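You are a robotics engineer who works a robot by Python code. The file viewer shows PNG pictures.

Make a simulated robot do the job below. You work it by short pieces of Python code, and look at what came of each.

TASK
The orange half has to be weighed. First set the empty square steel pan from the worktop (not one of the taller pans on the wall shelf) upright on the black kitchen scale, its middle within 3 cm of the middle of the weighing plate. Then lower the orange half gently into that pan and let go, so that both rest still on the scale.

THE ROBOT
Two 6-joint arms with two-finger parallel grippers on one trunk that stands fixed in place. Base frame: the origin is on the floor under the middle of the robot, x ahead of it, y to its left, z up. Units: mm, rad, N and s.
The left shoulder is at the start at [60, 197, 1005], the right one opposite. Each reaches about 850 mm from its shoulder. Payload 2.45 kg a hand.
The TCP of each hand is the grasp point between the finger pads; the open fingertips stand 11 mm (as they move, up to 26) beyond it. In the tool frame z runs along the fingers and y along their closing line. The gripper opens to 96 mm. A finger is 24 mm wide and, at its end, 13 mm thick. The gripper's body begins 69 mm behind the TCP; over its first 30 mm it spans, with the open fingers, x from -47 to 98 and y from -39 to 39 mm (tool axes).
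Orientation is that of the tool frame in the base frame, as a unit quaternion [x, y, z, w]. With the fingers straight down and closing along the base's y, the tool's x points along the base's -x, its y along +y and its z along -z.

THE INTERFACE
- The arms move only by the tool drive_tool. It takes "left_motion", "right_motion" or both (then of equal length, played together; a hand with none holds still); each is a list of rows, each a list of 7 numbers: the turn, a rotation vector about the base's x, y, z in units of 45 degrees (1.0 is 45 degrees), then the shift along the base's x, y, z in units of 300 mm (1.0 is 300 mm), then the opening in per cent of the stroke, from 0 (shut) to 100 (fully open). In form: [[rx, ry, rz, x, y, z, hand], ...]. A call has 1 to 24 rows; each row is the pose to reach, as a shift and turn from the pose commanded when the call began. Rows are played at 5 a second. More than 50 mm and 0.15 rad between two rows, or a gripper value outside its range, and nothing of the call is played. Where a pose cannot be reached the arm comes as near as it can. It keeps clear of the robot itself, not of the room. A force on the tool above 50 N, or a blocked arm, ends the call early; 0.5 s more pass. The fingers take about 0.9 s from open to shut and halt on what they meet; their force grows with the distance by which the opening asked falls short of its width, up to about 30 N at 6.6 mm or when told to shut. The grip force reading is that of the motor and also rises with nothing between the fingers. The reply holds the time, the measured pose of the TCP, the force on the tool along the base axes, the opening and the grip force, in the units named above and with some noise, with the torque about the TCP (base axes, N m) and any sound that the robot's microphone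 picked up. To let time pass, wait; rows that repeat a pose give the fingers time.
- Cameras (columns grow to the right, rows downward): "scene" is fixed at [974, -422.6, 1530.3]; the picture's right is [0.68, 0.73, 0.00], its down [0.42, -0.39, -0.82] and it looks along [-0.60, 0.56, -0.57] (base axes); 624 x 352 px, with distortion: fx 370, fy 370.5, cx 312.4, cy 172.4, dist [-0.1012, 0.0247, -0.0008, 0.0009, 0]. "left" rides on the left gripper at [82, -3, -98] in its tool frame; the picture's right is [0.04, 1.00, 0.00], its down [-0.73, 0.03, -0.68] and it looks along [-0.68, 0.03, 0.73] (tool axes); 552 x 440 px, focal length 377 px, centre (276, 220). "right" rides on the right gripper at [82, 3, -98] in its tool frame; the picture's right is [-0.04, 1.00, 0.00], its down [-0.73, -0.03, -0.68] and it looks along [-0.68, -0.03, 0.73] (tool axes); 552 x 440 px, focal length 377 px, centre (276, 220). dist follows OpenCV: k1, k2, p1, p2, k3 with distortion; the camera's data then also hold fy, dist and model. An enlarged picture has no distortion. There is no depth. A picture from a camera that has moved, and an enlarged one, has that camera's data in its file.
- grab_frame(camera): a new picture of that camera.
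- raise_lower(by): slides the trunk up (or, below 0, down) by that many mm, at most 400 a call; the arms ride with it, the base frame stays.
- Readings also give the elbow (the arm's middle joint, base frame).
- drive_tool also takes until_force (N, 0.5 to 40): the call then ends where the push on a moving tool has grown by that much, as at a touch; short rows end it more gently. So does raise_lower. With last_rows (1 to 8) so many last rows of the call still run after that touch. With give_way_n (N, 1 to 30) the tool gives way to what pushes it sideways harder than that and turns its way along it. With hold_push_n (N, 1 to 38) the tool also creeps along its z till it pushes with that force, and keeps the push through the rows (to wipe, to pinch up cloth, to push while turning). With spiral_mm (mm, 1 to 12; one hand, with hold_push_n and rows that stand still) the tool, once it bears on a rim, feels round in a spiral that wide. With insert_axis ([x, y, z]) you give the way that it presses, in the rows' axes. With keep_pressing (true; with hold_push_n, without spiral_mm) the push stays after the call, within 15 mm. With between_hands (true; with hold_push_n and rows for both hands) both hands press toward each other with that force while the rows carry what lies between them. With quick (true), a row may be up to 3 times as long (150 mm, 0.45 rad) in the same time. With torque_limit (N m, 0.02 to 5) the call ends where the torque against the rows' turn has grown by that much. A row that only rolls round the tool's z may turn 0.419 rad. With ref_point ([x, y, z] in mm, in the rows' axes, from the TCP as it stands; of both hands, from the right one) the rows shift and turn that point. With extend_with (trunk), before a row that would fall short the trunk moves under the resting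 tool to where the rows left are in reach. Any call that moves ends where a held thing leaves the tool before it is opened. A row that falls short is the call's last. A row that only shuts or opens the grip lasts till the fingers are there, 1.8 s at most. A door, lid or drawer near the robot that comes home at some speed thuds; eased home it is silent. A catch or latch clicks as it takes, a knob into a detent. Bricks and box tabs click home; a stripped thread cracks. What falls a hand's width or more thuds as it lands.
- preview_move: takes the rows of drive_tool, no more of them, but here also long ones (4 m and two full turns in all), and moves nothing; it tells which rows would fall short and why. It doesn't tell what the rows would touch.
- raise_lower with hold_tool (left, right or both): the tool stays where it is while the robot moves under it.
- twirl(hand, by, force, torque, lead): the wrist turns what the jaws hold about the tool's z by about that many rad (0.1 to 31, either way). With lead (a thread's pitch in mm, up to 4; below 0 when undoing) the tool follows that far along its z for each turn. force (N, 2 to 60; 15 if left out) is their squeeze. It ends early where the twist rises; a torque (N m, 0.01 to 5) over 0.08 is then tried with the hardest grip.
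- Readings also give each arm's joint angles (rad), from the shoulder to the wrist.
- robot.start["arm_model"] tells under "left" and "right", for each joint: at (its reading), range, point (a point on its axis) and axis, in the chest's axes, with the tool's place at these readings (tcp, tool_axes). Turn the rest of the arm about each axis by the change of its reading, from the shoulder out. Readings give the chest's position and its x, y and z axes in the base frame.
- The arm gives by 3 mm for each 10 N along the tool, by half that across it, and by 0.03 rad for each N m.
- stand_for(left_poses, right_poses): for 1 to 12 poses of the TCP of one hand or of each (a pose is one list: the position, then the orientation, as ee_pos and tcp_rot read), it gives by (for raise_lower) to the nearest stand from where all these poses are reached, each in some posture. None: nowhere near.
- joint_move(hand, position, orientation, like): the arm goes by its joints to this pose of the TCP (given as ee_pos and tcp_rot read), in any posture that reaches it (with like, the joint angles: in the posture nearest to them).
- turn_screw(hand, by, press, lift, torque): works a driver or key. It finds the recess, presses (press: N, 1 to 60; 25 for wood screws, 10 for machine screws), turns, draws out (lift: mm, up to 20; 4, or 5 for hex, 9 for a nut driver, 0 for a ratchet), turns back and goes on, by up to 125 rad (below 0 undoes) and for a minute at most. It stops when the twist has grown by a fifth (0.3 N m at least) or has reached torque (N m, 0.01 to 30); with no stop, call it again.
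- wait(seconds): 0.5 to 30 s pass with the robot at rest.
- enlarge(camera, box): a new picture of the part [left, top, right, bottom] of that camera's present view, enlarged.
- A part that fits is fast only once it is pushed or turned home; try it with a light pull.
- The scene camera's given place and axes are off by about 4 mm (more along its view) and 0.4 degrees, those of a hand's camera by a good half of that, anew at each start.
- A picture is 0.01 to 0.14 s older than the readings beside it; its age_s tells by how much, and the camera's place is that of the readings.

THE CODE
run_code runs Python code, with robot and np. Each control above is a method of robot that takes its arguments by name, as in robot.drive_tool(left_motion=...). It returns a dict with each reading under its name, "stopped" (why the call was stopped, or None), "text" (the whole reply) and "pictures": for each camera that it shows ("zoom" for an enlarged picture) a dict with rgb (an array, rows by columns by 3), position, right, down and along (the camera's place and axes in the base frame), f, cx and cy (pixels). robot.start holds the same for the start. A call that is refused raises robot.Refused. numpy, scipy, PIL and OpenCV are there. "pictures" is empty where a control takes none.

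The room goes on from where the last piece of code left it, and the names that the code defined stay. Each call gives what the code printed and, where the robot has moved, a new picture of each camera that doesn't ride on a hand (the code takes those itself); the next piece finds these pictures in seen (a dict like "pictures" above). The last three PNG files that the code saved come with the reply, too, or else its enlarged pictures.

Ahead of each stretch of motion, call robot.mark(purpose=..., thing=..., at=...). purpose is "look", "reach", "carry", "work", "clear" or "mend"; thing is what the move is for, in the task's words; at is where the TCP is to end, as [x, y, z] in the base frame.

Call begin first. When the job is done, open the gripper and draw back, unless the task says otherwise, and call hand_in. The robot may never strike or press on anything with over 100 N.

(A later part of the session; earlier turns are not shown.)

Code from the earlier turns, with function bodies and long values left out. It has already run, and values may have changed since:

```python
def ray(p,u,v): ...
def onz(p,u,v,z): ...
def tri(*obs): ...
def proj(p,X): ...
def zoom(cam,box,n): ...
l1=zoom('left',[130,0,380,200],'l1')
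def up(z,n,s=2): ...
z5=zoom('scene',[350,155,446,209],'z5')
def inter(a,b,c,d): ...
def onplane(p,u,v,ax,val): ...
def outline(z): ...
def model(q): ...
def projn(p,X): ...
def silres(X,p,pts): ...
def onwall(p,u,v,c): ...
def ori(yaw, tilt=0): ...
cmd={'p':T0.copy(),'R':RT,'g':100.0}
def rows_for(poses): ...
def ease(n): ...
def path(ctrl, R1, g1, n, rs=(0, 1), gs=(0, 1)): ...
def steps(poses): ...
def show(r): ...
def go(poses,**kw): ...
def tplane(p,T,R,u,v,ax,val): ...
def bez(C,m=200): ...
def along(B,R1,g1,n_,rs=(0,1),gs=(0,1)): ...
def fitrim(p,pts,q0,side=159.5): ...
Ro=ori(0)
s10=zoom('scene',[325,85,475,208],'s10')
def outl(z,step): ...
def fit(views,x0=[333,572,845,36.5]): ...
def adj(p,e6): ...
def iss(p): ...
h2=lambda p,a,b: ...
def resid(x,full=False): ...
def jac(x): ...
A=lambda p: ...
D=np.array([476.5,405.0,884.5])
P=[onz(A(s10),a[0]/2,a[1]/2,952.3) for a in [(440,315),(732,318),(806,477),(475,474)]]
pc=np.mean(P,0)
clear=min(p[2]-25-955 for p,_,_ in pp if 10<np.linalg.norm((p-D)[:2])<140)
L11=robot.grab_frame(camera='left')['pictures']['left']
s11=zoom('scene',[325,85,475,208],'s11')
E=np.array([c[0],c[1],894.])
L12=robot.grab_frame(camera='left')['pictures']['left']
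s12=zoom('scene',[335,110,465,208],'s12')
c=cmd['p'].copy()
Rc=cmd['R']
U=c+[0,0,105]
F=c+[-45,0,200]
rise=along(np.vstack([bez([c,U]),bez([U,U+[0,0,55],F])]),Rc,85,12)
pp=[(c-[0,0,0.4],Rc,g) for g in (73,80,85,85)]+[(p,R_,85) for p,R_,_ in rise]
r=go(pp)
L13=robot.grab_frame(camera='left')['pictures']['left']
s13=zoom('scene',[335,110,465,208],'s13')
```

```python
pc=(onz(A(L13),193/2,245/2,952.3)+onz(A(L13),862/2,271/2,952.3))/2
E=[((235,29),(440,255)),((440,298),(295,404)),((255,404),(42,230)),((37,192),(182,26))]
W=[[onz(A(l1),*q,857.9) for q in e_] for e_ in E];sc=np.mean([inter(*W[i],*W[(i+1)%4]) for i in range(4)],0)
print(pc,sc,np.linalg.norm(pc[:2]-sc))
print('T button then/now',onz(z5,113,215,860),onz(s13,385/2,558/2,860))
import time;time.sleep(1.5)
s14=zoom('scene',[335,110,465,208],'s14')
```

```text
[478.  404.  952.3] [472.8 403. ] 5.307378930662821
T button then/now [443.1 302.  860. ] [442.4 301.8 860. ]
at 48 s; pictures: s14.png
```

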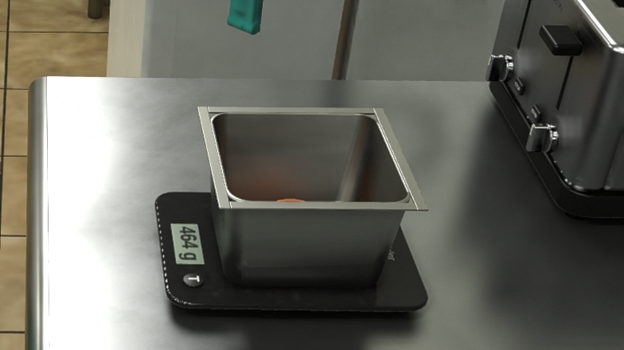

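Request:
hand_in()

```text
Handed in.
```

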